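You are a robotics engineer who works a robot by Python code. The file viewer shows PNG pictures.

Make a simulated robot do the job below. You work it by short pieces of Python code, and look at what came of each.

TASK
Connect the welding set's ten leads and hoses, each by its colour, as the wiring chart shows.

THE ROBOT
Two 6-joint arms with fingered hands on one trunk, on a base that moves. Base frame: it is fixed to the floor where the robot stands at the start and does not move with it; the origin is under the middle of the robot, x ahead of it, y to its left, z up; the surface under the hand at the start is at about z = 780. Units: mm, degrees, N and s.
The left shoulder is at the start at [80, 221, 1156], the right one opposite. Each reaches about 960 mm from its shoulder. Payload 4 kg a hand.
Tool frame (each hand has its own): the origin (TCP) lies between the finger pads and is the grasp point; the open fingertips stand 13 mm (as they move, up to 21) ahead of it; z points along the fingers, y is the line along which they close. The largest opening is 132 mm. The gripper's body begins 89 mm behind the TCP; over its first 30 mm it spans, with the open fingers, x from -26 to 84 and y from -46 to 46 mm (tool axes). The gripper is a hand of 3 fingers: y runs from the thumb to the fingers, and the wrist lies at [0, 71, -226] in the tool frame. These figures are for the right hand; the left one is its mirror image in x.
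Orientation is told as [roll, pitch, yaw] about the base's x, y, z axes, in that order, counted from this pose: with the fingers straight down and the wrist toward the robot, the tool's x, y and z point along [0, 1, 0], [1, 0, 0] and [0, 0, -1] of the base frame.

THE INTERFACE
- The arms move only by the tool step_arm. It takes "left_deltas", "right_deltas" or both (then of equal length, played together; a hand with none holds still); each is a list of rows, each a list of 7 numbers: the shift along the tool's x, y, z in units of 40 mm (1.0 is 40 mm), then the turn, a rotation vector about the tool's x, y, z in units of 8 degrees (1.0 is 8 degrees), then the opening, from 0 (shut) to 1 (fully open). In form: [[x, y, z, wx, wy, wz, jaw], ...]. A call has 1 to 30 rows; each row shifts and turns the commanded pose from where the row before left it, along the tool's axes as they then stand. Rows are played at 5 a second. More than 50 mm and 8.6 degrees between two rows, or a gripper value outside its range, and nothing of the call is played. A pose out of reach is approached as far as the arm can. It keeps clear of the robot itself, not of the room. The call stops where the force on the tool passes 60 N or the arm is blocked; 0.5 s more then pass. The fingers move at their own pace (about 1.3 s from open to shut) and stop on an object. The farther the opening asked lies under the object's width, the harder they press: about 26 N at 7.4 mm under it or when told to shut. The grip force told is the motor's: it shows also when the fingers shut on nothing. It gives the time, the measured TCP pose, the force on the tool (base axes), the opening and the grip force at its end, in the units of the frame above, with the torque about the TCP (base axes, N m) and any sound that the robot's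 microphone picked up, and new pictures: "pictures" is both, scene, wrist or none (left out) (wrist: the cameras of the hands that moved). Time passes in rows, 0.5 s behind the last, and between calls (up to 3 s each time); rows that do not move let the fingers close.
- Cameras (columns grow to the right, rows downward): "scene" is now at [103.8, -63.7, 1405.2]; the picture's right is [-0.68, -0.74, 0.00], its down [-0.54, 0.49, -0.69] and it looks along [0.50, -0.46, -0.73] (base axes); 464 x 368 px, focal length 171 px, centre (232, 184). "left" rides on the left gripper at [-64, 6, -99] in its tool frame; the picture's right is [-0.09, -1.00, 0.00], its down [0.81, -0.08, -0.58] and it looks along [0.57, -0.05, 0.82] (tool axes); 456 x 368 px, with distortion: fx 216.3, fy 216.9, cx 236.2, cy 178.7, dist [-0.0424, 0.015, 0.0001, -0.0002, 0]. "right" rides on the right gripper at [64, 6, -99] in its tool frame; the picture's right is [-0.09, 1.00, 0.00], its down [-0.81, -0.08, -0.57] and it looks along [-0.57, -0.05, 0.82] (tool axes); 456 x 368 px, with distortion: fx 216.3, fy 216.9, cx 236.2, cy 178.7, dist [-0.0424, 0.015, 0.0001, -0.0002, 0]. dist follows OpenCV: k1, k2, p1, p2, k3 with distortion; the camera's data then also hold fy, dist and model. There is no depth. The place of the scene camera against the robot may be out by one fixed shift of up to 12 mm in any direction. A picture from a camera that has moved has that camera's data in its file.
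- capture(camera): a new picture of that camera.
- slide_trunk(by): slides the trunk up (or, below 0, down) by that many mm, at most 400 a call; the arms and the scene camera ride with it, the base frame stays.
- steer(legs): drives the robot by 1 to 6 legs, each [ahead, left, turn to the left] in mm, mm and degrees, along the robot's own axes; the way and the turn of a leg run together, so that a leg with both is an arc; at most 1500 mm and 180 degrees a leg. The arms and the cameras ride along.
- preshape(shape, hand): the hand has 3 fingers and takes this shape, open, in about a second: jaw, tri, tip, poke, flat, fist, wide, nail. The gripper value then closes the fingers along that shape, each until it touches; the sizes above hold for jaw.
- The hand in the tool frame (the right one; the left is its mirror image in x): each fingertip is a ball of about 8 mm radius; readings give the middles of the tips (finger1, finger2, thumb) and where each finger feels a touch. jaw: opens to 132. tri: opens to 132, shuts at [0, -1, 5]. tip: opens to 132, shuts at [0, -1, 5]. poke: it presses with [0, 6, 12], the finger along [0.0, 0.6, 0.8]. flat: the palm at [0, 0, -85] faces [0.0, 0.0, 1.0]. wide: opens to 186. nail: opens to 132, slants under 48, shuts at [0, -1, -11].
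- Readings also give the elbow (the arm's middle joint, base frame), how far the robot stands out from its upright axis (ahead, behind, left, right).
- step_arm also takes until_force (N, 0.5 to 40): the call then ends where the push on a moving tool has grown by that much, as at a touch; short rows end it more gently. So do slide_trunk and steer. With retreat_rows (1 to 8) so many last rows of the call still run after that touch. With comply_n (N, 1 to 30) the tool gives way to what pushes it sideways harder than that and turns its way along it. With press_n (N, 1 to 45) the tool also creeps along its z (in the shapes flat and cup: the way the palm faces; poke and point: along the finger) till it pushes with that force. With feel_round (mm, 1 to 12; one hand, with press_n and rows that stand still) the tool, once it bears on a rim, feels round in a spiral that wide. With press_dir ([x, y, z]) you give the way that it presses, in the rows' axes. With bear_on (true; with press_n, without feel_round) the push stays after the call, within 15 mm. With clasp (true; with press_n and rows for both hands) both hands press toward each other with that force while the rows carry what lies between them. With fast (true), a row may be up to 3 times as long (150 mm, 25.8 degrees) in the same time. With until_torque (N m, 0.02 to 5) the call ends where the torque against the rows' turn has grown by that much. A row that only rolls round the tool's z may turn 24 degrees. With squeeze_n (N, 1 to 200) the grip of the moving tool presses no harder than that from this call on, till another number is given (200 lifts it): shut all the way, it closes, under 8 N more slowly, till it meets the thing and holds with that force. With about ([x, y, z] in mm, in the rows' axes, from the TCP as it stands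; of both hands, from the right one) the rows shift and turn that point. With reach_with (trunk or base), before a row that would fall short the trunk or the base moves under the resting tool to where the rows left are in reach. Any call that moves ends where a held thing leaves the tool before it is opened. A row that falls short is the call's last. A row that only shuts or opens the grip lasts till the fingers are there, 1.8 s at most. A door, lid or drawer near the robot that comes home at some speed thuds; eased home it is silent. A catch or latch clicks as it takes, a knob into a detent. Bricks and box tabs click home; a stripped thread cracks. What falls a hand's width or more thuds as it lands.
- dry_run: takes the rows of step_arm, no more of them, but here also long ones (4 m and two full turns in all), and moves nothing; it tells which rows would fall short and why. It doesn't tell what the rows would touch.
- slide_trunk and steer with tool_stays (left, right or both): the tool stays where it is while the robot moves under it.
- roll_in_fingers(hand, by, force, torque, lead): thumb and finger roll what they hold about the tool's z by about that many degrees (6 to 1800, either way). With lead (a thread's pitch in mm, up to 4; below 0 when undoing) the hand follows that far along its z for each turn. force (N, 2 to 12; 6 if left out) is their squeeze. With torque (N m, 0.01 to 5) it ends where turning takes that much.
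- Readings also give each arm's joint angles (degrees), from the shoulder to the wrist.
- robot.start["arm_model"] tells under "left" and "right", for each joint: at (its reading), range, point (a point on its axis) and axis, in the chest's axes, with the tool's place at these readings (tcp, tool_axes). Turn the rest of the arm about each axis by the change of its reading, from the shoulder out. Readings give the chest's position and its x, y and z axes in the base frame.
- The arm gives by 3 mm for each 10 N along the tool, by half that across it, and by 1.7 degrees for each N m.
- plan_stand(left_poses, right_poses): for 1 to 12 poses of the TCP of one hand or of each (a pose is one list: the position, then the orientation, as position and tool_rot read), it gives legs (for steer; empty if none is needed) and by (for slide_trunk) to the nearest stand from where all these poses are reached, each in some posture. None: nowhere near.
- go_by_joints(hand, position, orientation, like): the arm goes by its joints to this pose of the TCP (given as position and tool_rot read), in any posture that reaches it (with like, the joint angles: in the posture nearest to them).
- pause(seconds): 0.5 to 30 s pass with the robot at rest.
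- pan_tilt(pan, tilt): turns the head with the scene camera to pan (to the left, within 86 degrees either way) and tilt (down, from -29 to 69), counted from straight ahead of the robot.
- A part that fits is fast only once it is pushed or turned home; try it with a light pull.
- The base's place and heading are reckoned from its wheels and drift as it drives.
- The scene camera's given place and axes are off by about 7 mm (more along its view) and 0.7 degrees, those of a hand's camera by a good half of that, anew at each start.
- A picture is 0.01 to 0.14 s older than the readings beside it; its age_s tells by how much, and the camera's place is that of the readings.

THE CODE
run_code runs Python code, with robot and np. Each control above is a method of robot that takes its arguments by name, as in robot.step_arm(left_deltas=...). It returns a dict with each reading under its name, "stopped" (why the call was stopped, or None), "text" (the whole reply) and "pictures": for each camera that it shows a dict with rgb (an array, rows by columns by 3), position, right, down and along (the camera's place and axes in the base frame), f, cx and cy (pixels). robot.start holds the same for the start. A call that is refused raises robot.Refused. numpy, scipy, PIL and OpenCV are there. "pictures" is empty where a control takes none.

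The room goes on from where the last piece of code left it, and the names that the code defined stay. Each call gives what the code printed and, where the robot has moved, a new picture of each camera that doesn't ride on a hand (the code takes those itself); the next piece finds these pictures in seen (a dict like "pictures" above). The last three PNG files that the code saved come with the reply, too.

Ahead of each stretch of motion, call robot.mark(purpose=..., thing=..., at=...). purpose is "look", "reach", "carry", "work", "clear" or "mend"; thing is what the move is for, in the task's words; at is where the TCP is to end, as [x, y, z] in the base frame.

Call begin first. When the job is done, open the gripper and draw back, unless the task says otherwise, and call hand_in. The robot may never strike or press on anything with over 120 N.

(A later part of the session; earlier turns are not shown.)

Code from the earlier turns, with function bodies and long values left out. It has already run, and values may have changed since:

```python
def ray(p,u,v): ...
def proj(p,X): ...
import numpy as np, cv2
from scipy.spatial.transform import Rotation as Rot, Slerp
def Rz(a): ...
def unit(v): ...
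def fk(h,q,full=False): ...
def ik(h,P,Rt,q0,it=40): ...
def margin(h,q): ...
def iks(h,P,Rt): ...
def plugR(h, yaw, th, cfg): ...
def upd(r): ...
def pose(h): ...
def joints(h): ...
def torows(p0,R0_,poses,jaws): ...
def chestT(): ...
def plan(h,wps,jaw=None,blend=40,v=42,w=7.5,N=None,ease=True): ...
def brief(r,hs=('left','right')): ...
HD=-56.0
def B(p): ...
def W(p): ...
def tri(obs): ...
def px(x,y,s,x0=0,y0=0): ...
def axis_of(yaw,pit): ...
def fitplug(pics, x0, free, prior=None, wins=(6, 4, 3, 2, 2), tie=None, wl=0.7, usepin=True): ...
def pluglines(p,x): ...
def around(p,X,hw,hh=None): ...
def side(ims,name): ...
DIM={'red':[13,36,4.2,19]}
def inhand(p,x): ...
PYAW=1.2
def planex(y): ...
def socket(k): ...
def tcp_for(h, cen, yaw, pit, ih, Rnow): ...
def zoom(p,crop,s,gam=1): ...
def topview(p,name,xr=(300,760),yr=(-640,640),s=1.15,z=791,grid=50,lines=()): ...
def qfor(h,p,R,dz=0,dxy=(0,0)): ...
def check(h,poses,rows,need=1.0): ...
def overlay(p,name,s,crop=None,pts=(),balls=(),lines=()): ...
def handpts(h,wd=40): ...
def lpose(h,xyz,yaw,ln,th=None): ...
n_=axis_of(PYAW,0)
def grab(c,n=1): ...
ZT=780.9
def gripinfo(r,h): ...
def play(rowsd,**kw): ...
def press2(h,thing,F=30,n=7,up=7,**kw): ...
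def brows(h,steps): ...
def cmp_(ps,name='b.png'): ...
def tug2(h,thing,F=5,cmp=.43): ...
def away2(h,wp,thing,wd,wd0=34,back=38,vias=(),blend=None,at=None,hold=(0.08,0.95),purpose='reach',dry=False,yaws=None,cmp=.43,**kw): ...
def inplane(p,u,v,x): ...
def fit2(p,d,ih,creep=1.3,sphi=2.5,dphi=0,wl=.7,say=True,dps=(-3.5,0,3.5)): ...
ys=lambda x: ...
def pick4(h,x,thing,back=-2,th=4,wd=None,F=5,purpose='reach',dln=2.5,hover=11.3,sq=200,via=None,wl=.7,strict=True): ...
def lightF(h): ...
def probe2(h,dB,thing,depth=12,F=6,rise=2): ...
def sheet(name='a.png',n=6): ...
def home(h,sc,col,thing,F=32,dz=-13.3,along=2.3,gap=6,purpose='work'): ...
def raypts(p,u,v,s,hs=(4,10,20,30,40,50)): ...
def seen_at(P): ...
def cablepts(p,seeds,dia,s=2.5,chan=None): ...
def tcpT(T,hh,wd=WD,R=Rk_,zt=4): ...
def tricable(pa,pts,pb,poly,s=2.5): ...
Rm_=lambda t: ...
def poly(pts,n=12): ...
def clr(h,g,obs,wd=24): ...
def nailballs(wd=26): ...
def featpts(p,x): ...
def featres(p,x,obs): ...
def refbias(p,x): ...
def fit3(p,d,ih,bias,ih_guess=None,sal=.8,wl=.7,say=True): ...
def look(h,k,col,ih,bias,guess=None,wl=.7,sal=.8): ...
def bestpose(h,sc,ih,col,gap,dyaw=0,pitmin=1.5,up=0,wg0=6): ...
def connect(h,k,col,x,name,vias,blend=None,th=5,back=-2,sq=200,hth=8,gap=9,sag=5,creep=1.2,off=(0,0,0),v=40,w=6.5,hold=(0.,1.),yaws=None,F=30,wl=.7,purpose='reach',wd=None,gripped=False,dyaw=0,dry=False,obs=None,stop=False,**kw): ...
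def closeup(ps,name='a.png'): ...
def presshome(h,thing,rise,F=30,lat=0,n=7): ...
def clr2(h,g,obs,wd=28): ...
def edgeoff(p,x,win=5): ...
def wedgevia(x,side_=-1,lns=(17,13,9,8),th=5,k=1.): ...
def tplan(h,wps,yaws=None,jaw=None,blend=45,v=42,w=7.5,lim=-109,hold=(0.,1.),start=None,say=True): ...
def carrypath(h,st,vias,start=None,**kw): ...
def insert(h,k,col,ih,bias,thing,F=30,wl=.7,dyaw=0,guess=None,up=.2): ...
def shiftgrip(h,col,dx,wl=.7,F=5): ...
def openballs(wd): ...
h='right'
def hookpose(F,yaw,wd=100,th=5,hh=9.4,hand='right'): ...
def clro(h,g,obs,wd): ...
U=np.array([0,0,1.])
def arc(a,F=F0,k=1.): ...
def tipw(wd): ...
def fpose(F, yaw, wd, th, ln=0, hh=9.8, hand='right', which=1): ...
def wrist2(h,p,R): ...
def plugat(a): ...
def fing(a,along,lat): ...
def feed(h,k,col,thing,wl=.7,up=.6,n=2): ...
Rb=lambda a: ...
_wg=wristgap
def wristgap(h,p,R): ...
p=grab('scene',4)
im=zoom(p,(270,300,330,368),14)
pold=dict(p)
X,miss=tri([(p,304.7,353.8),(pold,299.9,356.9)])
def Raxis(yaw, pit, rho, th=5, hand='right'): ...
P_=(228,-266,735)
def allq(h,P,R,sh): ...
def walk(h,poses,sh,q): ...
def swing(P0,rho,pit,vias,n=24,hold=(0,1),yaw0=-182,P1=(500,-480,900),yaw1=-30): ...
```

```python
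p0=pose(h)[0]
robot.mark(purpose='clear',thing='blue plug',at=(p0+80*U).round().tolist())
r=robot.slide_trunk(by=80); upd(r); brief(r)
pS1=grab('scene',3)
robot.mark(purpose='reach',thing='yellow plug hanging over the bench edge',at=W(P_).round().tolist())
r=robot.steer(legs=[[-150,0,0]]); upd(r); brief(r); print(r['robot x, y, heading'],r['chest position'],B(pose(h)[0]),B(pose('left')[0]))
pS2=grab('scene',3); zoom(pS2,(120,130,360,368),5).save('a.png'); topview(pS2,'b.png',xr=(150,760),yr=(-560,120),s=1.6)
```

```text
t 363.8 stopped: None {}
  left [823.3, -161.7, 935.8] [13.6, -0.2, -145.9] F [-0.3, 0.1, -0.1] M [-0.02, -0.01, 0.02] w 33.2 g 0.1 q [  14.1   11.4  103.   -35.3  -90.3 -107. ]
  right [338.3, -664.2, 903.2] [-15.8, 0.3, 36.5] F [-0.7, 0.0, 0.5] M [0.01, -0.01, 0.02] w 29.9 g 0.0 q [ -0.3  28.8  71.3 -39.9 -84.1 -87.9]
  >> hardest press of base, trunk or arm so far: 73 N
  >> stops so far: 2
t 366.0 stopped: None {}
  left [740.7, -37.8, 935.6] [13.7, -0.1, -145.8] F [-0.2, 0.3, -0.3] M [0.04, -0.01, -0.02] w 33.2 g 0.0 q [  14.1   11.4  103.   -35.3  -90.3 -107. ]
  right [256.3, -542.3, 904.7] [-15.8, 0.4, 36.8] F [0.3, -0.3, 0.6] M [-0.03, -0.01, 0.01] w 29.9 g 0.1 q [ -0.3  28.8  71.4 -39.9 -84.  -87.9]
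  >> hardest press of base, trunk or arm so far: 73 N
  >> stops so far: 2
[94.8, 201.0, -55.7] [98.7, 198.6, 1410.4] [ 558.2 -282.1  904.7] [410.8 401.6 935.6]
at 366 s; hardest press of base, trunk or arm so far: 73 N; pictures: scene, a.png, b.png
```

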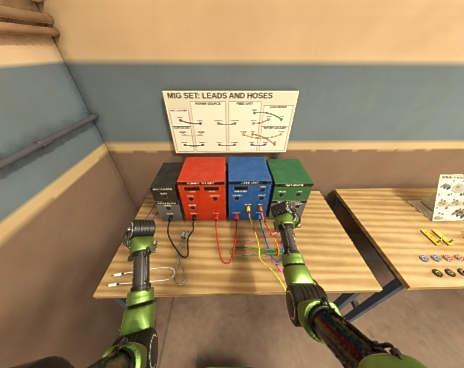

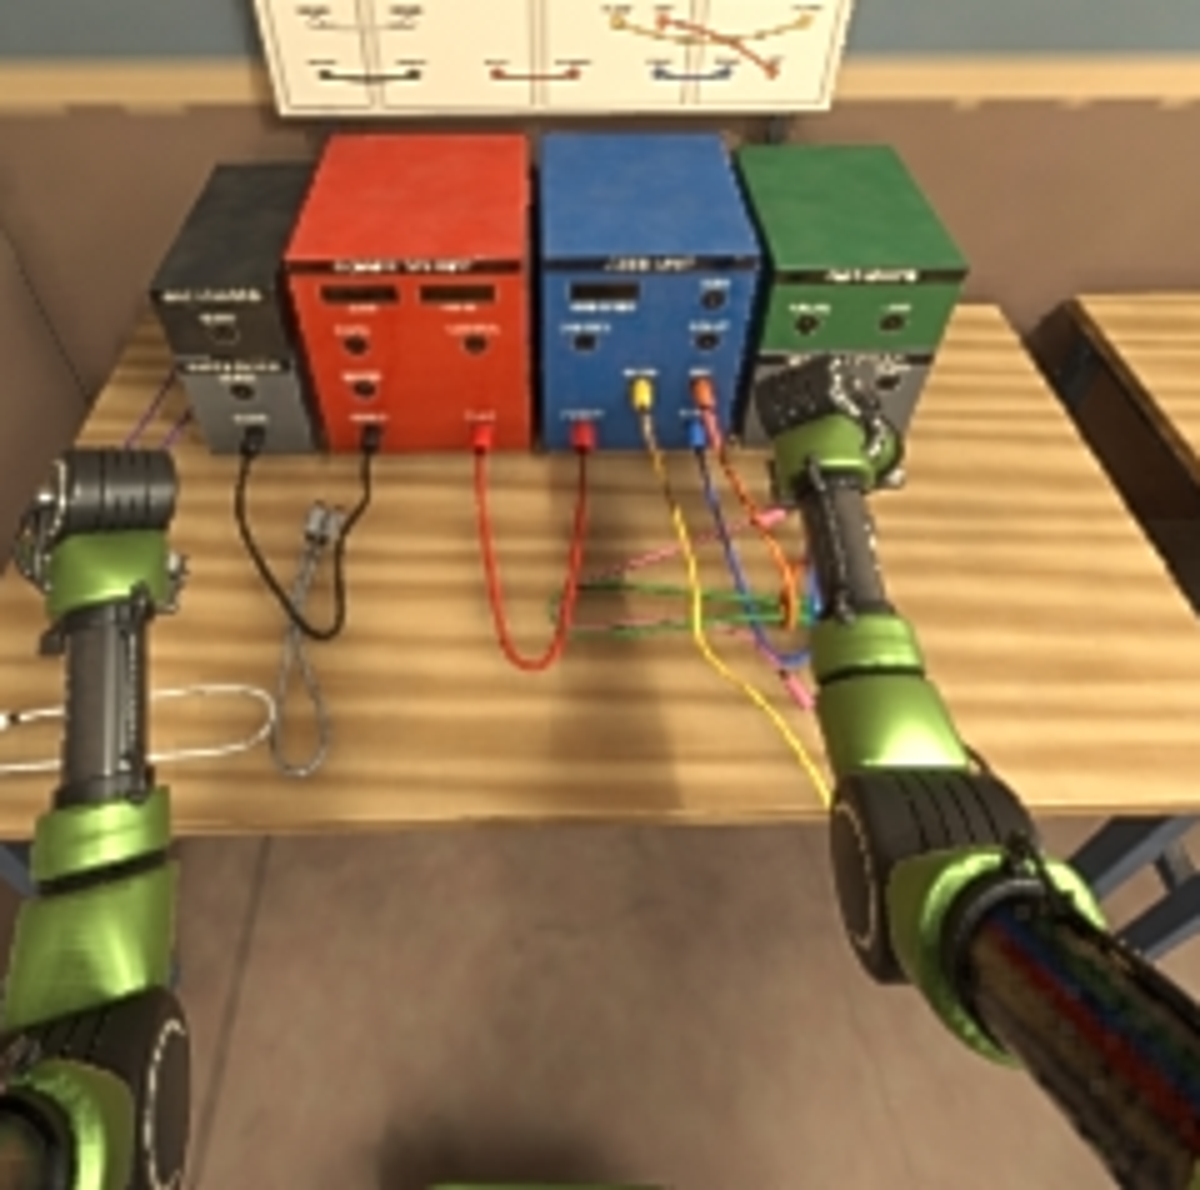

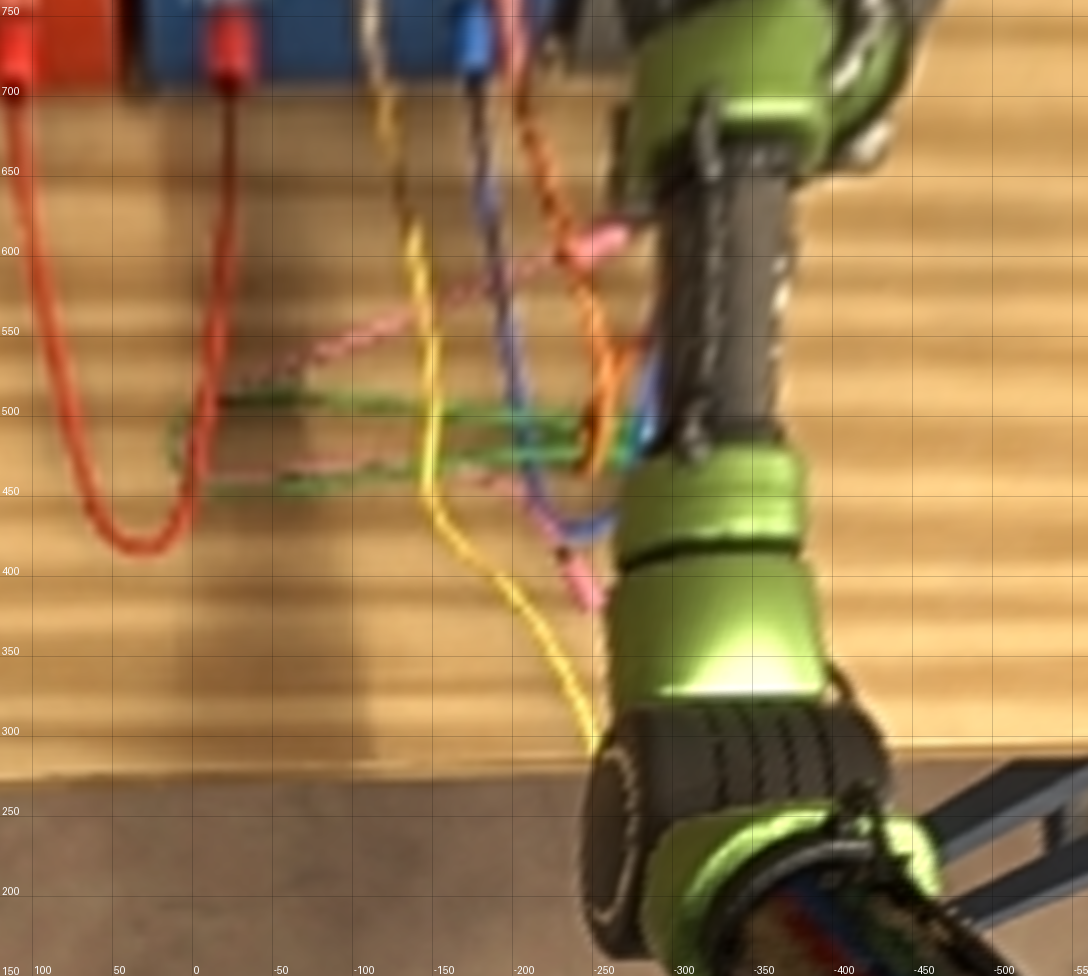

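```python
def bpath(pts,blend,N=61):
    pts=[np.array(p_,float) for p_ in pts]; bl=blend if np.ndim(blend) else [blend]*(len(pts)-2); P=[pts[0]]
    for i in range(1,len(pts)-1):
        a,b,c=pts[i-1:i+2]; ra=min(bl[i-1],np.linalg.norm(b-a)*.49); rc=min(bl[i-1],np.linalg.norm(c-b)*.49); s0=b+unit(a-b)*ra; s1=b+unit(c-b)*rc
        P+=[(1-t)**2*s0+2*t*(1-t)*b+t*t*s1 for t in np.linspace(0,1,9)]
    P=np.array(P+[pts[-1]]); s=np.r_[0,np.cumsum(np.linalg.norm(np.diff(P,axis=0),axis=1))]; u=np.linspace(0,1,N)
    return np.array([np.interp(u*s[-1],s,P[:,j]) for j in range(3)]).T,u
def timed(p0,R_,P,Rs,v,w,jaw):
    RR=Rot.from_matrix(Rs); dt=np.maximum(np.linalg.norm(np.diff(P,axis=0),axis=1)/v,np.degrees((RR[:-1].inv()*RR[1:]).magnitude())/w); T=np.r_[0,np.cumsum(dt+1e-9)]; n=int(np.ceil(T[-1]+1.2))
    wv=np.ones(n); wv[0]=.5; wv[-1]=.4
    if n>3: wv[-2]=.85
    ts=np.minimum(np.cumsum(wv)/wv.sum()*T[-1],T[-1]); poses=list(zip(np.array([np.interp(ts,T,P[:,j]) for j in range(3)]).T,Slerp(T,RR)(ts).as_matrix()))
    return poses,torows(p0,R_,poses,[jaw]*n)
def qplan(h,vias,end,like,jaw,blend=45,v=42,w=7.5,hold=(0.,1.),start=None,q0=None,sh=(0,0,0),say=True):
    # position along the blended way, orientation as the joints would turn it from the start posture to the end posture
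    p0,R_=start or pose(h); c,C=chestT(); c=c+Rz(HD)@np.array(sh,float); q0=joints(h) if q0 is None else q0
    q1,ok=ik(h,C.T@(end[0]-c),C.T@end[1],np.array(like,float)); assert ok
    P,u=bpath([p0]+[W(v_) for v_ in vias]+[end[0]],blend); t=np.clip((u-hold[0])/(hold[1]-hold[0]),0,1); t=.7*t+.3*t*t*(3-2*t)
    Rq=[C@fk(h,q0+(q1-q0)*t_)[1] for t_ in t]; E0=Rot.from_matrix(R_@Rq[0].T).as_rotvec(); E1=Rot.from_matrix(end[1]@Rq[-1].T).as_rotvec()
    Rs=[Rot.from_rotvec(E0*(1-t_)+E1*t_).as_matrix()@R for t_,R in zip(t,Rq)]
    poses,rows=timed(p0,R_,P,Rs,v,w,jaw); Q=[]; q=q0
    for p_,R in poses: q,ok=ik(h,C.T@(p_-c),C.T@R,q); assert ok; Q.append(q)
    Q=np.array(Q)
    if say: print('  rows',len(rows),'margin %.0f'%min(margin(h,q) for q in Q),'q min',Q.min(0).round(),'max',Q.max(0).round(),'step',np.abs(np.diff(Q,axis=0)).max().round(),'end',Q[-1].round())
    return poses,rows,Q
Rg=Raxis(178,-58,5); pre=(W(P_)-Rg[:,2]*75,Rg); print(B(pre[0]))
poses,rows,Q=qplan(h,[[330,-330,900],[190,-300,850]],pre,[42,-25,89,66,-75,4],44/132,blend=[80,50],v=44,w=8)
print(np.array([B(p_) for p_,_ in poses]).round().T.astype(int)); print(np.array([Rz(-HD)@R[:,2] for _,R in poses]).round(1).T)
def lowest(h,g,wd=40):
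    P,R_=nailballs(min(wd,48)); P2,R2=handpts(h,wd); sg=1 if h=='right' else -1; P=np.r_[P,P2[6:]]; R_=np.r_[R_,R2[6:]]; X=np.array([B(g[0]+g[1]@a) for a in P])
    dz=X[:,2]-ZT; dx=(277.5-.0374*X[:,1])-X[:,0]
    return int((np.where((dz>0)&(dx>0),np.hypot(dz,dx),np.maximum(dz,dx))-R_).min())
print([lowest(h,q_) for q_ in poses]); print(robot.dry_run(right_deltas=rows)['text'][:300])
```

```text
[ 168.6 -257.4  780. ]
  rows 25 margin 6 q min [   1.  -38.   74.  -38. -109.  -87.] max [ 60.  27. 119.  60. -85.  -1.] step 7.0 end [ 60. -38. 104.  60. -85.  -1.]
[[ 543  517  493  471  451  432  414  396  379  363  346  330  314  298  282  267  251  235  219  205  192  182  176  171  169]
 [-285 -291 -296 -300 -305 -309 -312 -316 -319 -320 -322 -322 -322 -321 -319 -316 -313 -310 -306 -300 -293 -284 -273 -263 -257]
 [ 904  904  903  903  902  902  902  901  900  899  896  894  890  887  882  877  872  866  859  850  838  823  805  788  780]]
[[ 0.3  0.3  0.3  0.4  0.4  0.4  0.5  0.5  0.6  0.6  0.6  0.7  0.7  0.7  0.8  0.8  0.8  0.8  0.8  0.8  0.8  0.8  0.8  0.8  0.8]
 [ 0.   0.1  0.2  0.2  0.2  0.3  0.3  0.3  0.3  0.3  0.3  0.3  0.2  0.2  0.2  0.1  0.1  0.1  0.   0.  -0.  -0.1 -0.1 -0.1 -0.1]
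 [-1.  -0.9 -0.9 -0.9 -0.9 -0.9 -0.8 -0.8 -0.8 -0.7 -0.7 -0.7 -0.7 -0.6 -0.6 -0.6 -0.6 -0.6 -0.6 -0.6 -0.6 -0.6 -0.6 -0.6 -0.6]]
[123, 122, 118, 115, 112, 108, 104, 100, 97, 93, 89, 85, 85, 86, 87, 90, 94, 100, 106, 112, 115, 115, 113, 115, 115]
right hand would fall short: row 18, 19, 20, 21, 22, 23, 24, 25 (row 18: the arm would meet the robot's body; short by 10.0 mm and 5.0 degrees; the last pose is in reach with the trunk moved by 150.0 mm; with reach_with the robot looks for a place from which the rows are in reach)
right fingertips a
at 366 s; hardest press of base, trunk or arm so far: 73 N; pictures: scene
```

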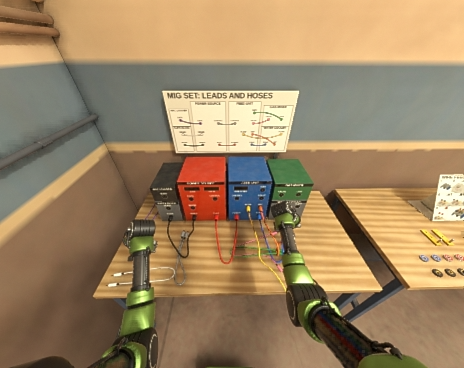

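```python
for rho in (10,15,20,25):
    Rg=Raxis(178,-58,rho); pre=(W(P_)-Rg[:,2]*55,Rg)
    try:
        poses,rows,Q=qplan(h,[[330,-290,890],[205,-262,835]],pre,[30,-30,95,55,-45,20],44/132,blend=[80,40],v=44,w=8)
        print(rho,B(pre[0]),robot.dry_run(right_deltas=rows+[[0,0,1.5,0,0,0,.3]])['text'][:230])
    except AssertionError: print(rho,'no')
```

```text
rows 25 margin 17 q min [  1. -39.  75. -37. -98. -87.] max [ 44.  27. 117.  66. -67.   4.] step 8.0 end [ 44. -38. 102.  66. -67.   4.]
10 [ 185.1 -255.   767.7] right hand would fall short: row 16, 17, 18, 19, 20, 21, 22, 23, 24, 25, 26 (row 16: the arm would meet the robot's body; short by 7.0 mm and 4.0 degrees; the last pose is in reach with the trunk moved by 100.0 mm; with reach_with
  rows 26 margin 24 q min [  1. -41.  76. -37. -91. -87.] max [ 39.  26. 116.  70. -49.   9.] step 8.0 end [ 29. -40. 103.  70. -49.   9.]
15 [ 186.2 -250.4  767.1] right hand would fall short: row 16, 17, 18, 19, 20, 21, 22, 23, 24, 25, 26, 27 (row 16: the arm would meet the robot's body; short by 14.0 mm and 7.0 degrees; the last pose is in reach with the trunk moved by 100.0 mm; with reach
  rows 27 margin 24 q min [  1. -42.  76. -37. -85. -88.] max [ 39.  26. 112.  71. -27.  19.] step 9.0 end [  9. -41. 103.  71. -27.  19.]
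20 [ 187.6 -245.8  766.3] right hand would fall short: row 15, 16, 17, 18, 19, 20, 21, 22, 23, 24, 25, 26, 27, 28 (row 15: the arm would meet the robot's body; short by 4.0 mm and 2.0 degrees; the last pose is in reach with the trunk moved by 100.0 mm; wit
  rows 27 margin 23 q min [-12. -43.  77. -38. -84. -87.] max [ 26.  25. 113.  49.  -8.  71.] step 17.0 end [-12. -40. 102.  29.  -8.  71.]
25 [ 189.3 -241.5  765.4] right hand would fall short: row 13, 14, 15, 16, 17, 18, 19, 20, 21, 22, 23, 24, 25, 26, 27, 28 (row 13: the arm would meet the robot's body; short by 9.0 mm and 5.0 degrees; another posture of the arm reaches the last pose; with
at 366 s; hardest press of base, trunk or arm so far: 73 N; pictures: scene
```

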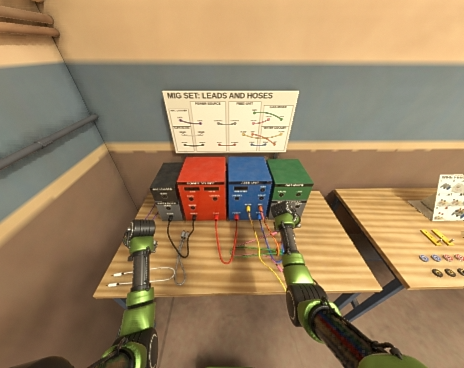

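```python
print(Q[10:15].round())
for dz in (60,90):
  for rho in (0,10):
    Rg=Raxis(178,-58,rho); pre=(W(P_)-Rg[:,2]*55-dz*U,Rg)
    try:
        poses,rows,Q=qplan(h,[[340,-320,880-dz],[225,-285,825-dz]],pre,[30,-30,95,55,-45,20],44/132,blend=[80,40],v=44,w=8,hold=(.05,1))
        t=robot.dry_run(right_deltas=rows+[[0,0,1.4,0,0,0,.3]])['text']; print(dz,rho,B(pre[0]),t[:170]); print([lowest(h,(p_+dz*U,R)) for p_,R in poses][10:])
    except AssertionError: print(rho,'no')
for ln in (0,10,20,30):
    g=lpose(h,[713,-402,892],2,ln,8); c,C=chestT(); out=[]
    for dz in (0,60,90):
        cc=c+Rz(HD)@[150,0,dz]; q,ok=ik(h,C.T@(g[0]-cc),C.T@g[1],np.array([10,40,55,-30,-85,-90.])); _,_,pts,axs=fk(h,q,True); wv=B(C@pts[4]+cc); a=abs((C@axs[4])@n_)
        out.append((dz,ok,q.round().tolist(),round(planex(wv[1])-wv[0]-(32*np.sqrt(1-a*a)+50*a)-7),round(wv[2])))
    print(ln,out)
```

```text
[[ 22. -19. 113.  10. -61. -50.]
 [ 24. -22. 113.  14. -59. -46.]
 [ 25. -25. 113.  19. -57. -43.]
 [ 26. -27. 113.  23. -55. -39.]
 [ 26. -30. 113.  27. -53. -35.]]
  rows 25 margin 14 q min [   0.  -27.   75.  -40. -101.  -88.] max [ 58.  26. 100.  60. -84.  -8.] step 5.0 end [ 58. -27.  85.  60. -85.  -8.]
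60 0 [ 184.1 -264.5  708.1] right hand would fall short: row 21, 22, 23, 24, 25, 26 (row 21: the arm would meet the robot's body; short by 9.0 mm and 4.0 degrees; another posture of the arm reaches 
[81, 74, 68, 65, 63, 62, 63, 66, 69, 70, 75, 78, 84, 93, 98]
  rows 26 margin 24 q min [  0. -33.  75. -40. -91. -88.] max [ 46.  26. 100.  70. -63.  -5.] step 6.0 end [ 44. -33.  88.  70. -63.  -5.]
60 10 [ 185.1 -255.   707.7] right hand would fall short: row 20, 21, 22, 23, 24, 25, 26, 27 (row 20: the arm would meet the robot's body; short by 18.0 mm and 9.0 degrees; the last pose is in reach 
[70, 63, 59, 56, 55, 56, 57, 60, 64, 69, 74, 79, 83, 88, 93, 96]
  rows 25 margin 17 q min [  0. -24.  74. -40. -98. -88.] max [ 58.  26.  93.  61. -83. -13.] step 5.0 end [ 58. -24.  76.  61. -83. -13.]
90 0 [ 184.1 -264.5  678.1] every row is in reach
right fingertips at the last pose, as now bent (base frame): [[65.0, -270.0, 659.0], [58.0, -259.0, 639.0], [101.0, -239.0, 650.0]]
[87, 78, 71, 67, 65, 63, 63, 66, 68, 70, 74, 78, 84, 93, 98]
  rows 26 margin 26 q min [  0. -30.  74. -40. -89. -88.] max [ 47.  26.  93.  72. -62. -10.] step 6.0 end [ 44. -30.  80.  72. -62. -10.]
90 10 [ 185.1 -255.   677.7] right hand would fall short: row 21, 22, 23, 24, 25, 26, 27 (row 21: the arm would meet the robot's body; short by 13.0 mm and 7.0 degrees; another posture of the arm rea
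[75, 67, 62, 58, 56, 56, 57, 59, 64, 69, 74, 78, 83, 88, 93, 96]
0 [(0, True, [11.0, 39.0, 53.0, -38.0, -77.0, -96.0], -2, 1115), (60, True, [11.0, 42.0, 38.0, -41.0, -68.0, -88.0], 5, 1115), (90, True, [11.0, 47.0, 21.0, -44.0, -60.0, -80.0], 3, 1115)]
10 [(0, True, [15.0, 41.0, 51.0, -27.0, -77.0, -100.0], -4, 1124), (60, True, [15.0, 44.0, 34.0, -30.0, -66.0, -94.0], 0, 1124), (90, False, [15.0, 49.0, 21.0, -32.0, -58.0, -89.0], 8, 1126)]
20 [(0, True, [18.0, 44.0, 45.0, -17.0, -77.0, -104.0], -7, 1126), (60, True, [18.0, 50.0, 23.0, -19.0, -62.0, -99.0], -3, 1126), (90, False, [18.0, 54.0, 11.0, -20.0, -53.0, -96.0], 8, 1132)]
30 [(0, True, [22.0, 49.0, 35.0, -7.0, -74.0, -107.0], -9, 1121), (60, False, [22.0, 55.0, 13.0, -8.0, -59.0, -105.0], 3, 1127), (90, False, [22.0, 54.0, 11.0, -8.0, -56.0, -105.0], 14, 1134)]
at 366 s; hardest press of base, trunk or arm so far: 73 N; pictures: scene
```

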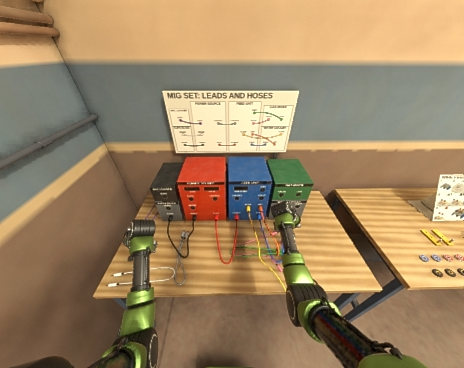

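```python
Rg=Raxis(178,-58,-6); pre=(W(P_)-Rg[:,2]*62,Rg)
robot.mark(purpose='reach',thing='yellow plug hanging over the bench edge',at=W(P_).round().tolist())
r=robot.slide_trunk(by=90); upd(r); print(r['chest position'],r['trunk travel left (down, up)'])
poses,rows,Q=qplan(h,[[345,-325,895],[232,-292,835]],pre,[58,-24,76,61,-83,-13],44/132,blend=[80,40],v=44,w=8,hold=(.05,1))
t=robot.dry_run(right_deltas=rows)['text']; print(t[:170]); print([lowest(h,q_) for q_ in poses]); assert t.startswith('every')
r=play({h:rows}); gripinfo(r,h); pB=grab(h); zoom(pB,(0,0,456,368),2.5,.8).save('a.png')
pS3=grab('scene',3); zoom(pS3,(200,200,360,368),6).save('b.png')
```

```text
[96.9, 197.8, 1501.0] [-752.0, 88.0]
  rows 25 margin 11 q min [   0.  -21.   74.  -40. -104.  -88.] max [ 64.  26.  93.  56. -84. -13.] step 5.0 end [ 64. -21.  74.  56. -92. -14.]
every row is in reach
right fingertips at the last pose, as now bent (base frame): [[34.0, -233.0, 786.0], [27.0, -222.0, 766.0], [67.0, -198.0, 780.0]]
[202, 192, 179, 168, 157, 147, 137, 127, 117, 108, 100, 92, 85, 81, 77, 74, 74, 75, 72, 71, 73, 77, 84, 95, 102]
t 373.2 stopped: None {}
  right [53.9, -219.9, 770.7] [53.3, 3.3, -143.0] F [0.4, 0.3, 0.4] M [-0.04, 0.0, 0.04] w 43.2 g 0.1 q [ 64.1 -21.   74.5  56.  -92.9 -14.8]
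  >> right joints allow a turn about the tool's z of: [110.0, -30.0]
  >> hardest press of base, trunk or arm so far: 73 N
  >> stops so far: 2
  t 373.2 width 43.2 tips [[12.2, 30.3, -10.4], [-12.2, 30.2, -9.8], [-0.3, -30.8, -12.3]] touch None F [-0.   0.5  0.4] M [-2. -3.  4.]
at 373 s; hardest press of base, trunk or arm so far: 73 N; pictures: scene, a.png, b.png
```

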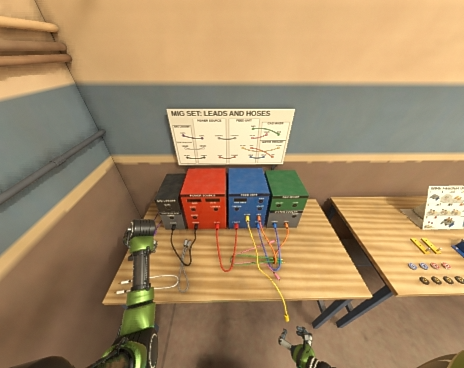

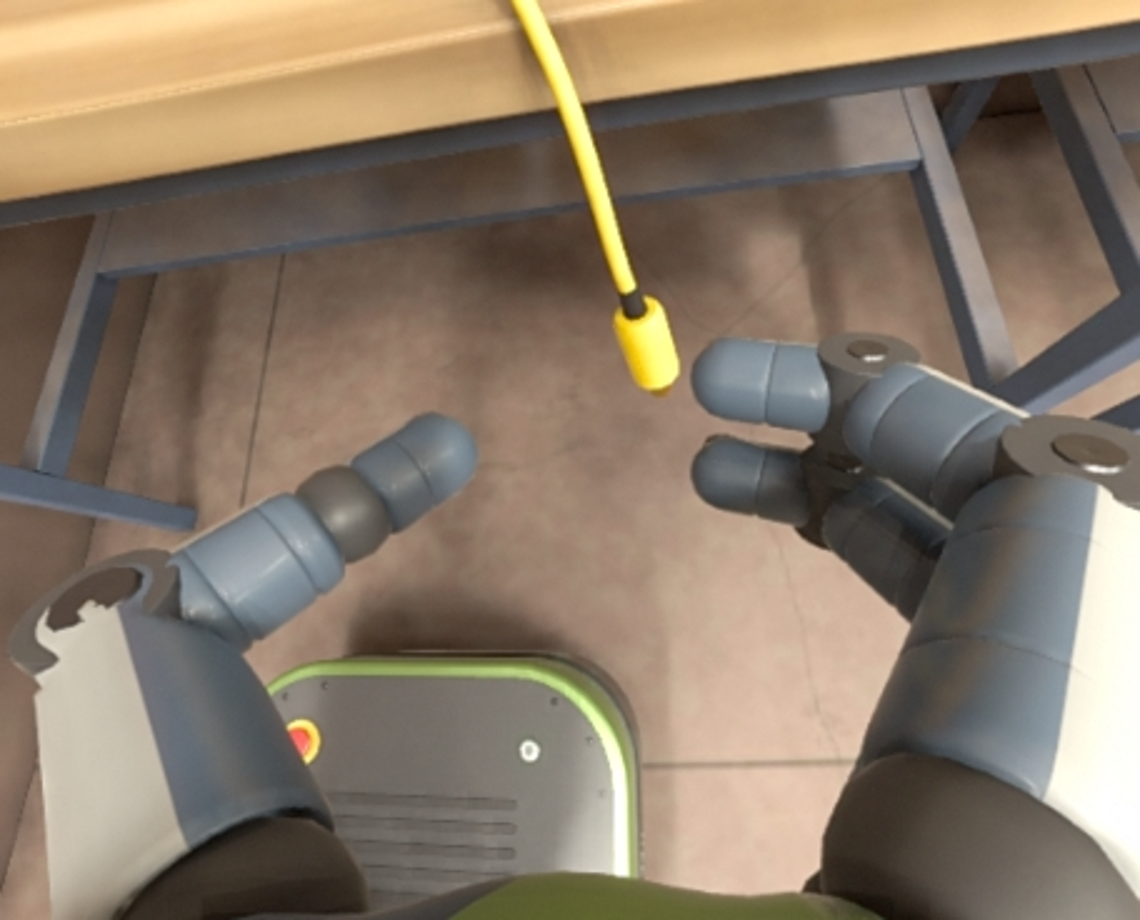

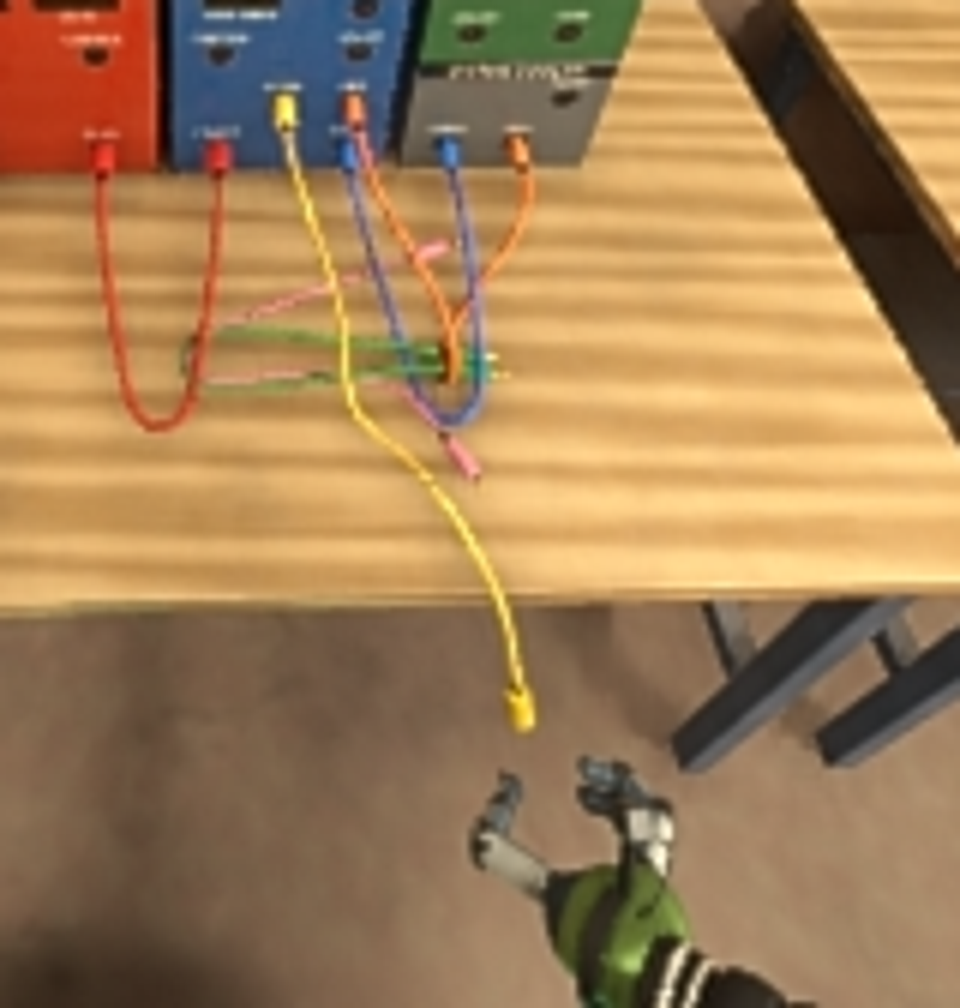

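```python
X,miss=tri([(p,304.7,352.7),(pS3,286.25,317.9),(pB,*px(647,345,2.5))]); print(B(X),miss)
X2,miss=tri([(pS3,286.25,317.9),(pB,*px(647,345,2.5))]); print(B(X2),miss)
best=None
for pit in (-50,-60,-70,-80):
  for yw in (170,190,210):
    x,e=fitplug([pB],np.r_[B(X2),yw,pit,DIM['yellow']],[0,1,3,4],wins=(5,3,2),wl=.7)
    x,e=fitplug([pB],x,range(5),wins=(3,2,2),wl=.7); print(x[:5],'%.2f'%e)
    if best is None or e<best[0]: best=(e,x)
xy_=best[1]; side([overlay(pB,None,10,around(pB,W(xy_[:3]),35,40),lines=pluglines(pB,xy_)),overlay(pS3,None,20,around(pS3,W(xy_[:3]),15,20),lines=pluglines(pS3,xy_))],'a.png'); pY1=pB
```

```text
[ 231.8 -280.2  699.5] [np.float64(1.2), np.float64(2.8), np.float64(3.0)]
[ 230.2 -280.3  703.3] [np.float64(2.8), np.float64(2.8)]
[ 238.6 -281.9  693.9  225.   -77.1] 0.14
[ 239.2 -282.   692.   218.5  -73.7] 0.08
[ 239.  -282.   692.4  219.6  -74.3] 0.11
[ 238.6 -281.9  693.9  225.1  -77.1] 0.14
[ 239.3 -282.   691.7  217.4  -73. ] 0.07
[ 238.3 -282.   693.7  218.4  -73.6] 0.08
[ 239.3 -282.   691.8  217.4  -72.9] 0.07
[ 239.3 -282.   691.6  216.8  -72.5] 0.07
[ 238.3 -282.   693.6  218.5  -73.6] 0.08
[ 245.6 -283.   670.9  109.8  -90. ] 0.97
[ 239.3 -282.   691.7  217.4  -73. ] 0.07
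[ 238.3 -282.   693.4  219.4  -74. ] 0.09
at 373 s; hardest press of base, trunk or arm so far: 73 N; pictures: a.png
```

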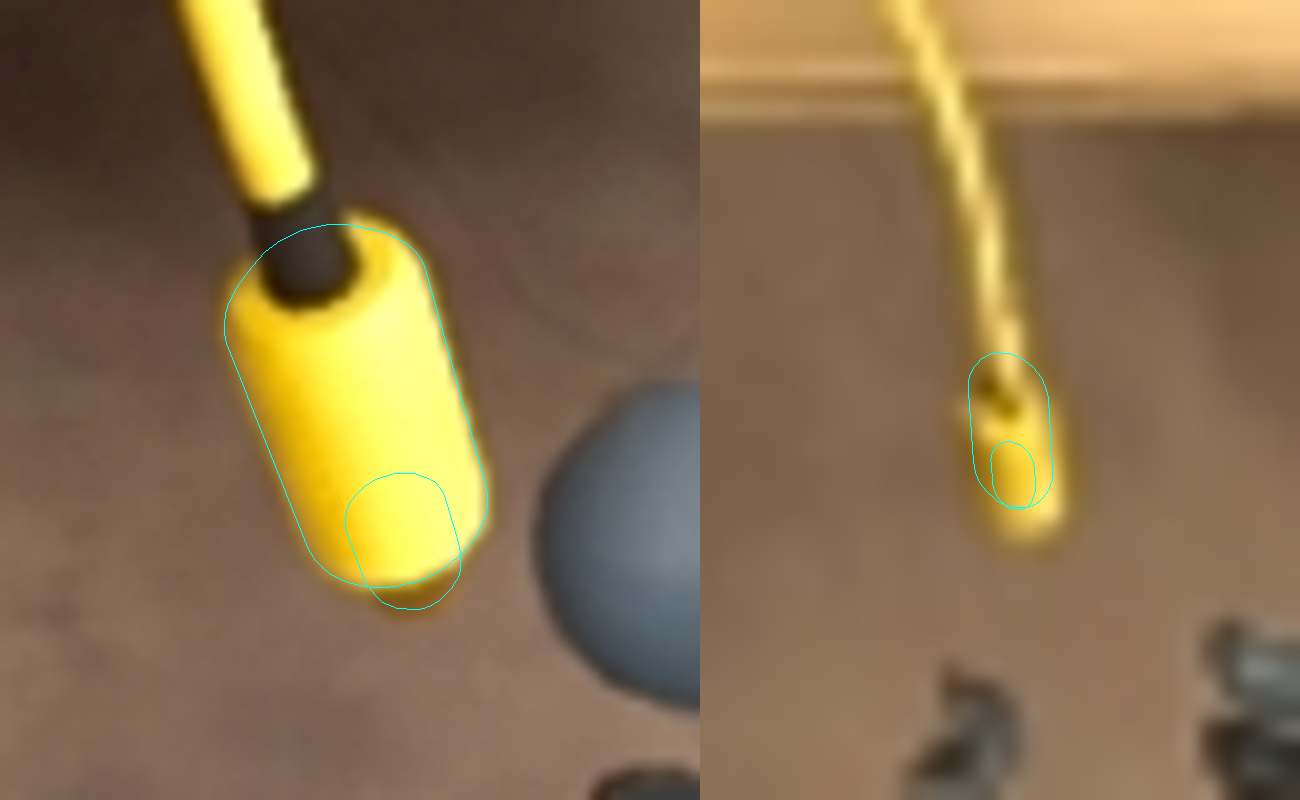

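```python
def onplane(p,u,v):
    o,d=ray(p,u,v); o=B(o); d=Rz(-HD)@d; X=o+d*.5
    for _ in range(4): X=o+d*(planex(X[1])-o[0])/d[0]
    return X
for nm,(u,v) in dict(mixR=(967,272),mixL=(766,270),feedR=(757,256),feedL=(542,258),powL=(288,259),logL=(152,291),GAS=(891,322),fGAS=(712,298)).items(): print(nm,onplane(pS2,*px(u,v,5,120,130)).round())
ihY=(np.array([1.8,-.3,-13.3]),unit(np.array([-1,0,.07])))
xy_[:3]=[237.5,-281.8,694]
gY=tcp_for(h,W(xy_[:3]),xy_[3],xy_[4],ihY,pose(h)[1]); print(B(gY[0]),(Rz(-HD)@gY[1]).T.round(2),qfor(h,*gY)[:2],lowest(h,gY))
pre=(gY[0]-gY[1][:,2]*38,gY[1]); poses,rows=plan(h,[pre],jaw=40/132,v=25,w=7); print(robot.dry_run(right_deltas=rows+[[0,0,.95,0,0,0,.3]])['text'][:150],len(rows)); check(h,poses,rows)
```

```text
mixR [ 730. -448. 1080.]
mixL [ 722. -221. 1085.]
feedR [ 721. -208. 1105.]
feedL [ 712.   28. 1105.]
powL [ 702.  302. 1107.]
logL [ 696.  460. 1064.]
GAS [ 728. -381. 1005.]
fGAS [ 720. -165. 1045.]
[ 249.6 -281.2  688.1] [[ 0.3  0.2  0.9]
 [ 0.1 -1.   0.1]
 [ 0.9  0.1 -0.3]] (-99, None) 33
right hand would fall short: row 5, 6 (row 5: the arm is stretched; short by 9.0 mm and 2.0 degrees; the last pose is in reach with the trunk moved by 5
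right margin -99 end q [ 63.   6.  16.  63. -79. -63.]
[[ 63. -18.  69.  57. -91. -20.]
 [ 63. -13.  57.  59. -88. -32.]
 [ 63.  -5.  40.  61. -84. -45.]
 [ 63.   6.  16.  63. -78. -61.]
 [ 63.   6.  16.  63. -79. -63.]]
Traceback (most recent call last):
  File "code211", line 9, in <module>
    pre=(gY[0]-gY[1][:,2]*38,gY[1]); poses,rows=plan(h,[pre],jaw=40/132,v=25,w=7); print(robot.dry_run(right_deltas=rows+[[0,0,.95,0,0,0,.3]])['text'][:150],len(rows)); check(h,poses,rows)
                                                                                                                                                                         ~~~~~^^^^^^^^^^^^^^
RuntimeError: path not in reach; nothing moved
at 373 s; hardest press of base, trunk or arm so far: 73 N; pictures: scene
```

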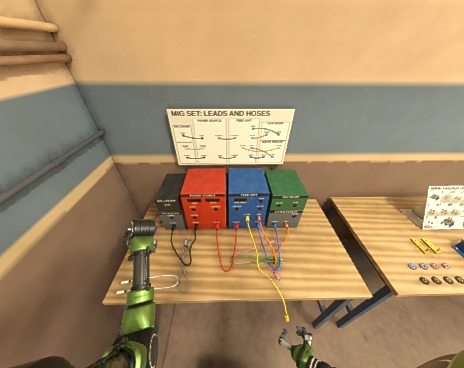

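```python
print([(dz,qfor(h,*gY,dz=dz)[0].round() if qfor(h,*gY,dz=dz)[1] is not None else None) for dz in (-30,-55,-70)])
robot.mark(purpose='reach',thing='yellow plug hanging over the bench edge',at=gY[0].round().tolist())
r=robot.slide_trunk(by=-55); upd(r); pY2=grab(h)
poses,rows=plan(h,[pre],jaw=40/132,v=25,w=7); t=robot.dry_run(right_deltas=rows+[[0,0,.95,0,0,0,.3]])['text']; print(t[:150]); assert t.startswith('every'); check(h,poses,rows)
r=play({h:rows}); gripinfo(r,h); pY3=grab(h)
for ps_ in ([pY3],[pY2,pY3],[pY1,pY2,pY3]):
    x,e=fitplug(ps_,xy_,range(5),wins=(8,6,4,3,2,2),wl=.7); print(x[:5],'%.2f'%e)
side([overlay(q_,None,5,around(q_,W(x[:3]),50,60),lines=pluglines(q_,x)) for q_ in (pY1,pY2,pY3)],'a.png')
```

```text
Traceback (most recent call last):
  File "code212", line 1, in <module>
    print([(dz,qfor(h,*gY,dz=dz)[0].round() if qfor(h,*gY,dz=dz)[1] is not None else None) for dz in (-30,-55,-70)])
               ^^^^^^^^^^^^^^^^^^^^^^^^^^
AttributeError: 'float' object has no attribute 'round'
at 373 s; hardest press of base, trunk or arm so far: 73 N; pictures: none, as the robot has not moved
```

```python
print([(dz,qfor(h,*gY,dz=dz)[:2]) for dz in (-30,-55,-70)]); assert qfor(h,*gY,dz=-55)[0]>15
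robot.mark(purpose='reach',thing='yellow plug hanging over the bench edge',at=gY[0].round().tolist())
r=robot.slide_trunk(by=-55); upd(r); pY2=grab(h)
poses,rows=plan(h,[pre],jaw=40/132,v=25,w=7); t=robot.dry_run(right_deltas=rows+[[0,0,.95,0,0,0,.3]])['text']; print(t[:150]); assert t.startswith('every'); check(h,poses,rows)
r=play({h:rows}); gripinfo(r,h); pY3=grab(h)
for ps_ in ([pY3],[pY2,pY3],[pY1,pY2,pY3]):
    x,e=fitplug(ps_,xy_,range(5),wins=(8,6,4,3,2,2),wl=.7); print(x[:5],'%.2f'%e)
side([overlay(q_,None,5,around(q_,W(x[:3]),50,60),lines=pluglines(q_,x)) for q_ in (pY1,pY2,pY3)],'a.png')
```

```text
[(-30, (-99, None)), (-55, (29.2, array([ 53.,  -3.,  39.,  70., -80., -48.]))), (-70, (33.4, array([ 53.,  -7.,  48.,  69., -82., -44.])))]
every row is in reach
right fingertips at the last pose, as now bent (base frame): [[60.0, -300.0, 706.0], [53.0, -296.0, 684.0], [100.0, -256.0, 686.
right margin 23.2 end q [ 63.  -9.  49.  62. -87. -47.]
t 376.8 stopped: None {}
  right [62.7, -256.1, 700.3] [70.9, -8.5, -138.0] F [0.0, 0.2, -0.3] M [0.0, -0.02, -0.03] w 40.0 g 0.1 q [ 63.5  -9.1  49.3  61.6 -87.5 -47.1]
  >> right joints allow a turn about the tool's z of: [30.0, -70.0]
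  >> hardest press of base, trunk or arm so far: 73 N
  >> stops so far: 2
  t 376.8 width 40.0 tips [[12.1, 28.6, -11.1], [-11.8, 28.6, -10.6], [-0.2, -29.0, -12.2]] touch None F [-0.2  0.1 -0.3] M [ 2. -1. -3.]
[ 238.2 -279.5  692.   211.5  -68.1] 0.13
[ 243.3 -279.9  686.9  207.   -64.5] 0.64
[ 244.8 -279.9  685.5  207.5  -64.2] 0.88
at 377 s; hardest press of base, trunk or arm so far: 73 N; pictures: scene, a.png
```

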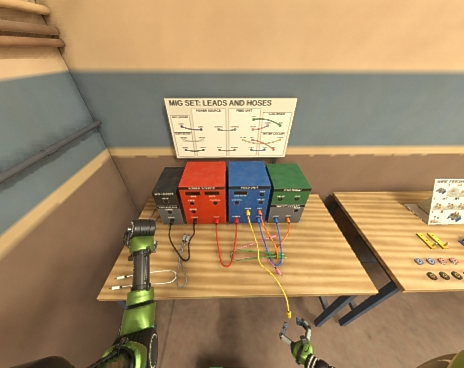

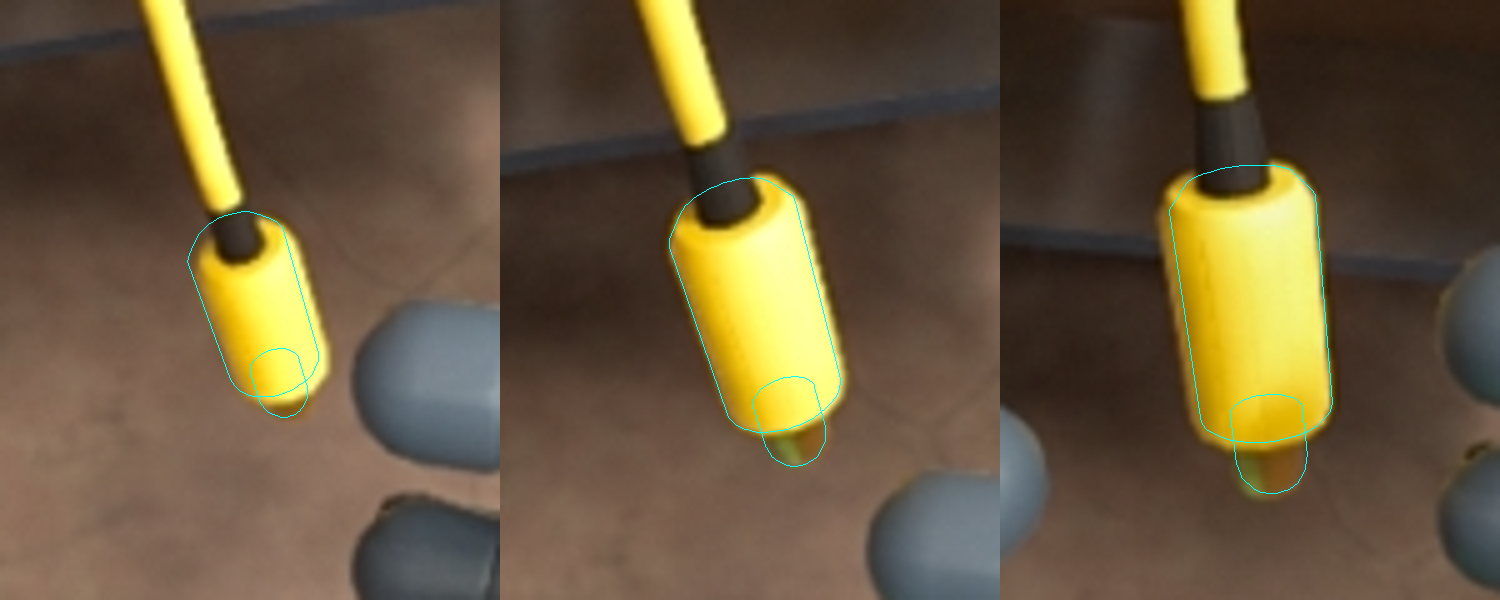

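```python
xs=[]
for i in range(4):
    q_=grab(h); x,e=fitplug([q_],np.r_[238.2,-279.5,692,211.5,-68.1,DIM['yellow']],range(5),wins=(4,3,2,2)); print(q_.get('age_s'),x[:5],inhand(q_,x)[0])
pY3=q_
for ps_ in ([pY2,pY3],[pY1,pY3],[pY1,pY2,pY3]):
    x,e=fitplug(ps_,np.r_[243,-280,687,210,-66,DIM['yellow']],range(7),wins=(6,4,3,2,2),wl=.7); print(x,'%.2f'%e,inhand(pY3,x)[0])
def lin(p_):
    q=dict(p_); q['rgb']=(255*(p_['rgb']/255.)**2.2).astype(np.uint8); return q
for q_ in (pY1,pY2,pY3):
    x,e=fitplug([lin(q_)],np.r_[240,-280,690,211,-68,DIM['yellow']],range(5),wins=(6,4,3,2,2)); print('lin',x[:5],'%.2f'%e,inhand(pY3,x)[0])
print(pY3['rgb'][int(proj(pY3,W(x[:3]))[0][1]),int(proj(pY3,W(x[:3]))[0][0])-22:int(proj(pY3,W(x[:3]))[0][0])+22].T)
```

```text
0.082 [ 238.4 -279.6  692.   211.5  -68.2] [ 0.7 -0.7 26.5]
0.082 [ 238.5 -279.6  691.9  211.3  -68.1] [ 0.7 -0.8 26.6]
0.082 [ 238.6 -279.6  691.9  211.4  -68.1] [ 0.6 -0.7 26.6]
0.082 [ 238.6 -279.6  691.9  211.4  -68.2] [ 0.7 -0.7 26.5]
[ 249.3 -279.2  680.5  206.6  -61.1   10.9   36.2    5.4   13.5] 0.44 [-6.6 -1.4 40.4]
[ 259.8 -278.4  669.9  203.4  -55.1   11.9   40.1    5.4   13.5] 0.34 [-13.2  -2.2  53.8]
[ 257.4 -279.5  669.9  203.3  -57.5   11.4   36.6    5.4   13.5] 0.51 [-14.1  -1.5  51.4]
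lin [ 239.5 -282.   691.5  216.   -71.9] 0.08 [ 0.1  1.6 27.3]
lin [ 239.6 -280.6  692.2  214.4  -70.3] 0.14 [ 1.1  0.4 27.3]
lin [ 238.6 -279.6  691.9  211.4  -68.2] 0.14 [ 0.7 -0.7 26.5]
[[ 62  61  63  62  64  63  72 122 162 168 184 199 215 230 240 241 252 255 255 254 255 255 255 255 255 255 255 255 255 255 255 255 255 255 255 255 255 185  90  70  73  70  69  68]
 [ 44  43  45  44  46  44  49  90 123 125 139 152 168 183 193 196 211 219 226 230 236 240 242 246 251 254 255 255 255 255 255 255 255 255 255 254 248 167  67  47  50  48  47  47]
 [ 34  33  35  34  35  30  23  41  44  17   8   1   1   3   7  11  30  42  54  63  73  80  86  94 104 112 118 122 124 127 131 134 136 134 129 125 130  78  15  21  35  36  36  37]]
at 377 s; hardest press of base, trunk or arm so far: 73 N; pictures: none, as the robot has not moved
```

```python
xY=np.r_[239.3,-279.6,691.3,211.5,-68.3,DIM['yellow']]
ihY=(np.array([1.8,-.5,-13.0]),unit(np.array([-1,0,.075])))
gY=tcp_for(h,W(xY[:3]),xY[3],xY[4],ihY,pose(h)[1]); qY=qfor(h,*gY)[1]; print(B(gY[0]),qY,lowest(h,gY))
for rho in (-45,-30,30,45): print(rho,qfor(h,W([320,-385,880]),Raxis(-88,-8,rho))[:2])
```

```text
[ 250.5 -279.6  684.5] [ 50.  -7.  49.  68. -77. -39.] 30
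-45 (-99, None)
-30 (-21.8, array([  16.,   41.,   31.,  -27., -137.,  -31.]))
30 (1.1, array([  28.,    0.,  102.,   -2., -114.,  -28.]))
45 (16.7, array([ 33.,  -7., 107.,   6., -98., -30.]))
at 377 s; hardest press of base, trunk or arm so far: 73 N; pictures: none, as the robot has not moved
```

```python
dY=DIM['yellow']
def ystand(ih,pt,gap=13): return tcp_for(h,W(socket('cFLOW')+[0,-1,0])-n_*gap-axis_of(PYAW,pt)*(dY[1]/2+dY[3]),PYAW,pt,ih,plugR(h,PYAW+HD,12,'A'))
def plugtrack(poses,ih):
    out=[]
    for p_,R in poses:
        a=Rz(-HD)@R@ih[1]; c_=B(p_+R@ih[0]); out.append(np.r_[c_,np.degrees(np.arctan2(a[1],a[0])),np.degrees(np.arcsin(a[2])),np.linalg.norm(c_-17*a-[680,-93,906])])
    print(np.array(out).round().astype(int).T)
mid=(W([335,-385,878]),Raxis(-88,-5,38))
V1=[[262,-300,790],[295,-350,860]]
poses,rows,Q=qplan(h,V1,mid,[30,-3,104,3,-105,-30],0,blend=[50,40],v=36,w=7,start=gY,q0=qY); plugtrack(poses,ihY); print([lowest(h,q_,18) for q_ in poses])
pre_rows=plan(h,[gY],jaw=34/132,v=15)[1]; print(robot.dry_run(right_deltas=pre_rows+rows)['text'][:150])
st=ystand(ihY,7.5); mid2=(mid[0]+150*unit(W([1,0,0])-W([0,0,0])),mid[1])
poses,rows,Q2=qplan(h,[[590,-420,900]],st,[11,35,60,-40,-72,-92],0,blend=[70],v=36,w=7,start=mid2,q0=Q[-1],sh=(150,0,0),hold=(0,.9)); plugtrack(poses,ihY); print([lowest(h,q_,18) for q_ in poses])
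```

```text
rows 14 margin 10 q min [  28.  -11.   53.   -0. -105.  -37.] max [ 51.  -3. 105.  65. -79. -27.] step 8.0 end [  28.   -3.  104.   -0. -104.  -27.]
[[ 241  243  245  247  250  254  259  264  271  279  289  302  318  327]
 [-282 -287 -291 -295 -300 -306 -313 -320 -329 -339 -350 -363 -376 -383]
 [ 703  723  742  760  776  793  808  823  837  852  865  877  884  888]
 [-142 -131 -121 -113 -107 -102  -98  -95  -93  -91  -89  -89  -88  -88]
 [ -67  -65  -62  -58  -53  -49  -43  -38  -32  -26  -19  -13   -7   -4]
 [ 508  500  494  489  484  480  476  472  469  465  461  456  450  447]]
[28, 23, 18, 13, 13, 16, 24, 36, 46, 55, 66, 74, 79, 82]
every row is in reach
right fingertips at the last pose, as now bent (base frame): [[63.0, -422.0, 904.0], [43.0, -435.0, 904.0], [29.0, -390.0, 869.0
  rows 16 margin 12 q min [  12.   -1.   58.  -38. -103.  -95.] max [ 27.  32. 103.  -2. -72. -29.] step 6.0 end [ 12.  32.  58. -38. -72. -93.]
[[ 486  502  516  529  541  553  565  576  588  600  612  625  639  654  671  685]
 [-387 -392 -397 -402 -406 -409 -412 -414 -415 -416 -415 -414 -412 -410 -407 -404]
 [ 890  893  896  899  901  903  905  906  907  907  907  906  905  904  902  900]
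 [ -85  -79  -73  -67  -61  -54  -48  -41  -34  -28  -21  -14   -8   -2    2    2]
 [  -3    0    3    6    8   10   12   13   14   14   13   12   11    9    7    7]
 [ 339  336  334  333  333  332  332  331  330  329  327  325  322  319  315  312]]
[84, 88, 92, 95, 99, 103, 106, 109, 111, 112, 113, 114, 113, 111, 108, 107]
at 377 s; hardest press of base, trunk or arm so far: 73 N; pictures: scene
```

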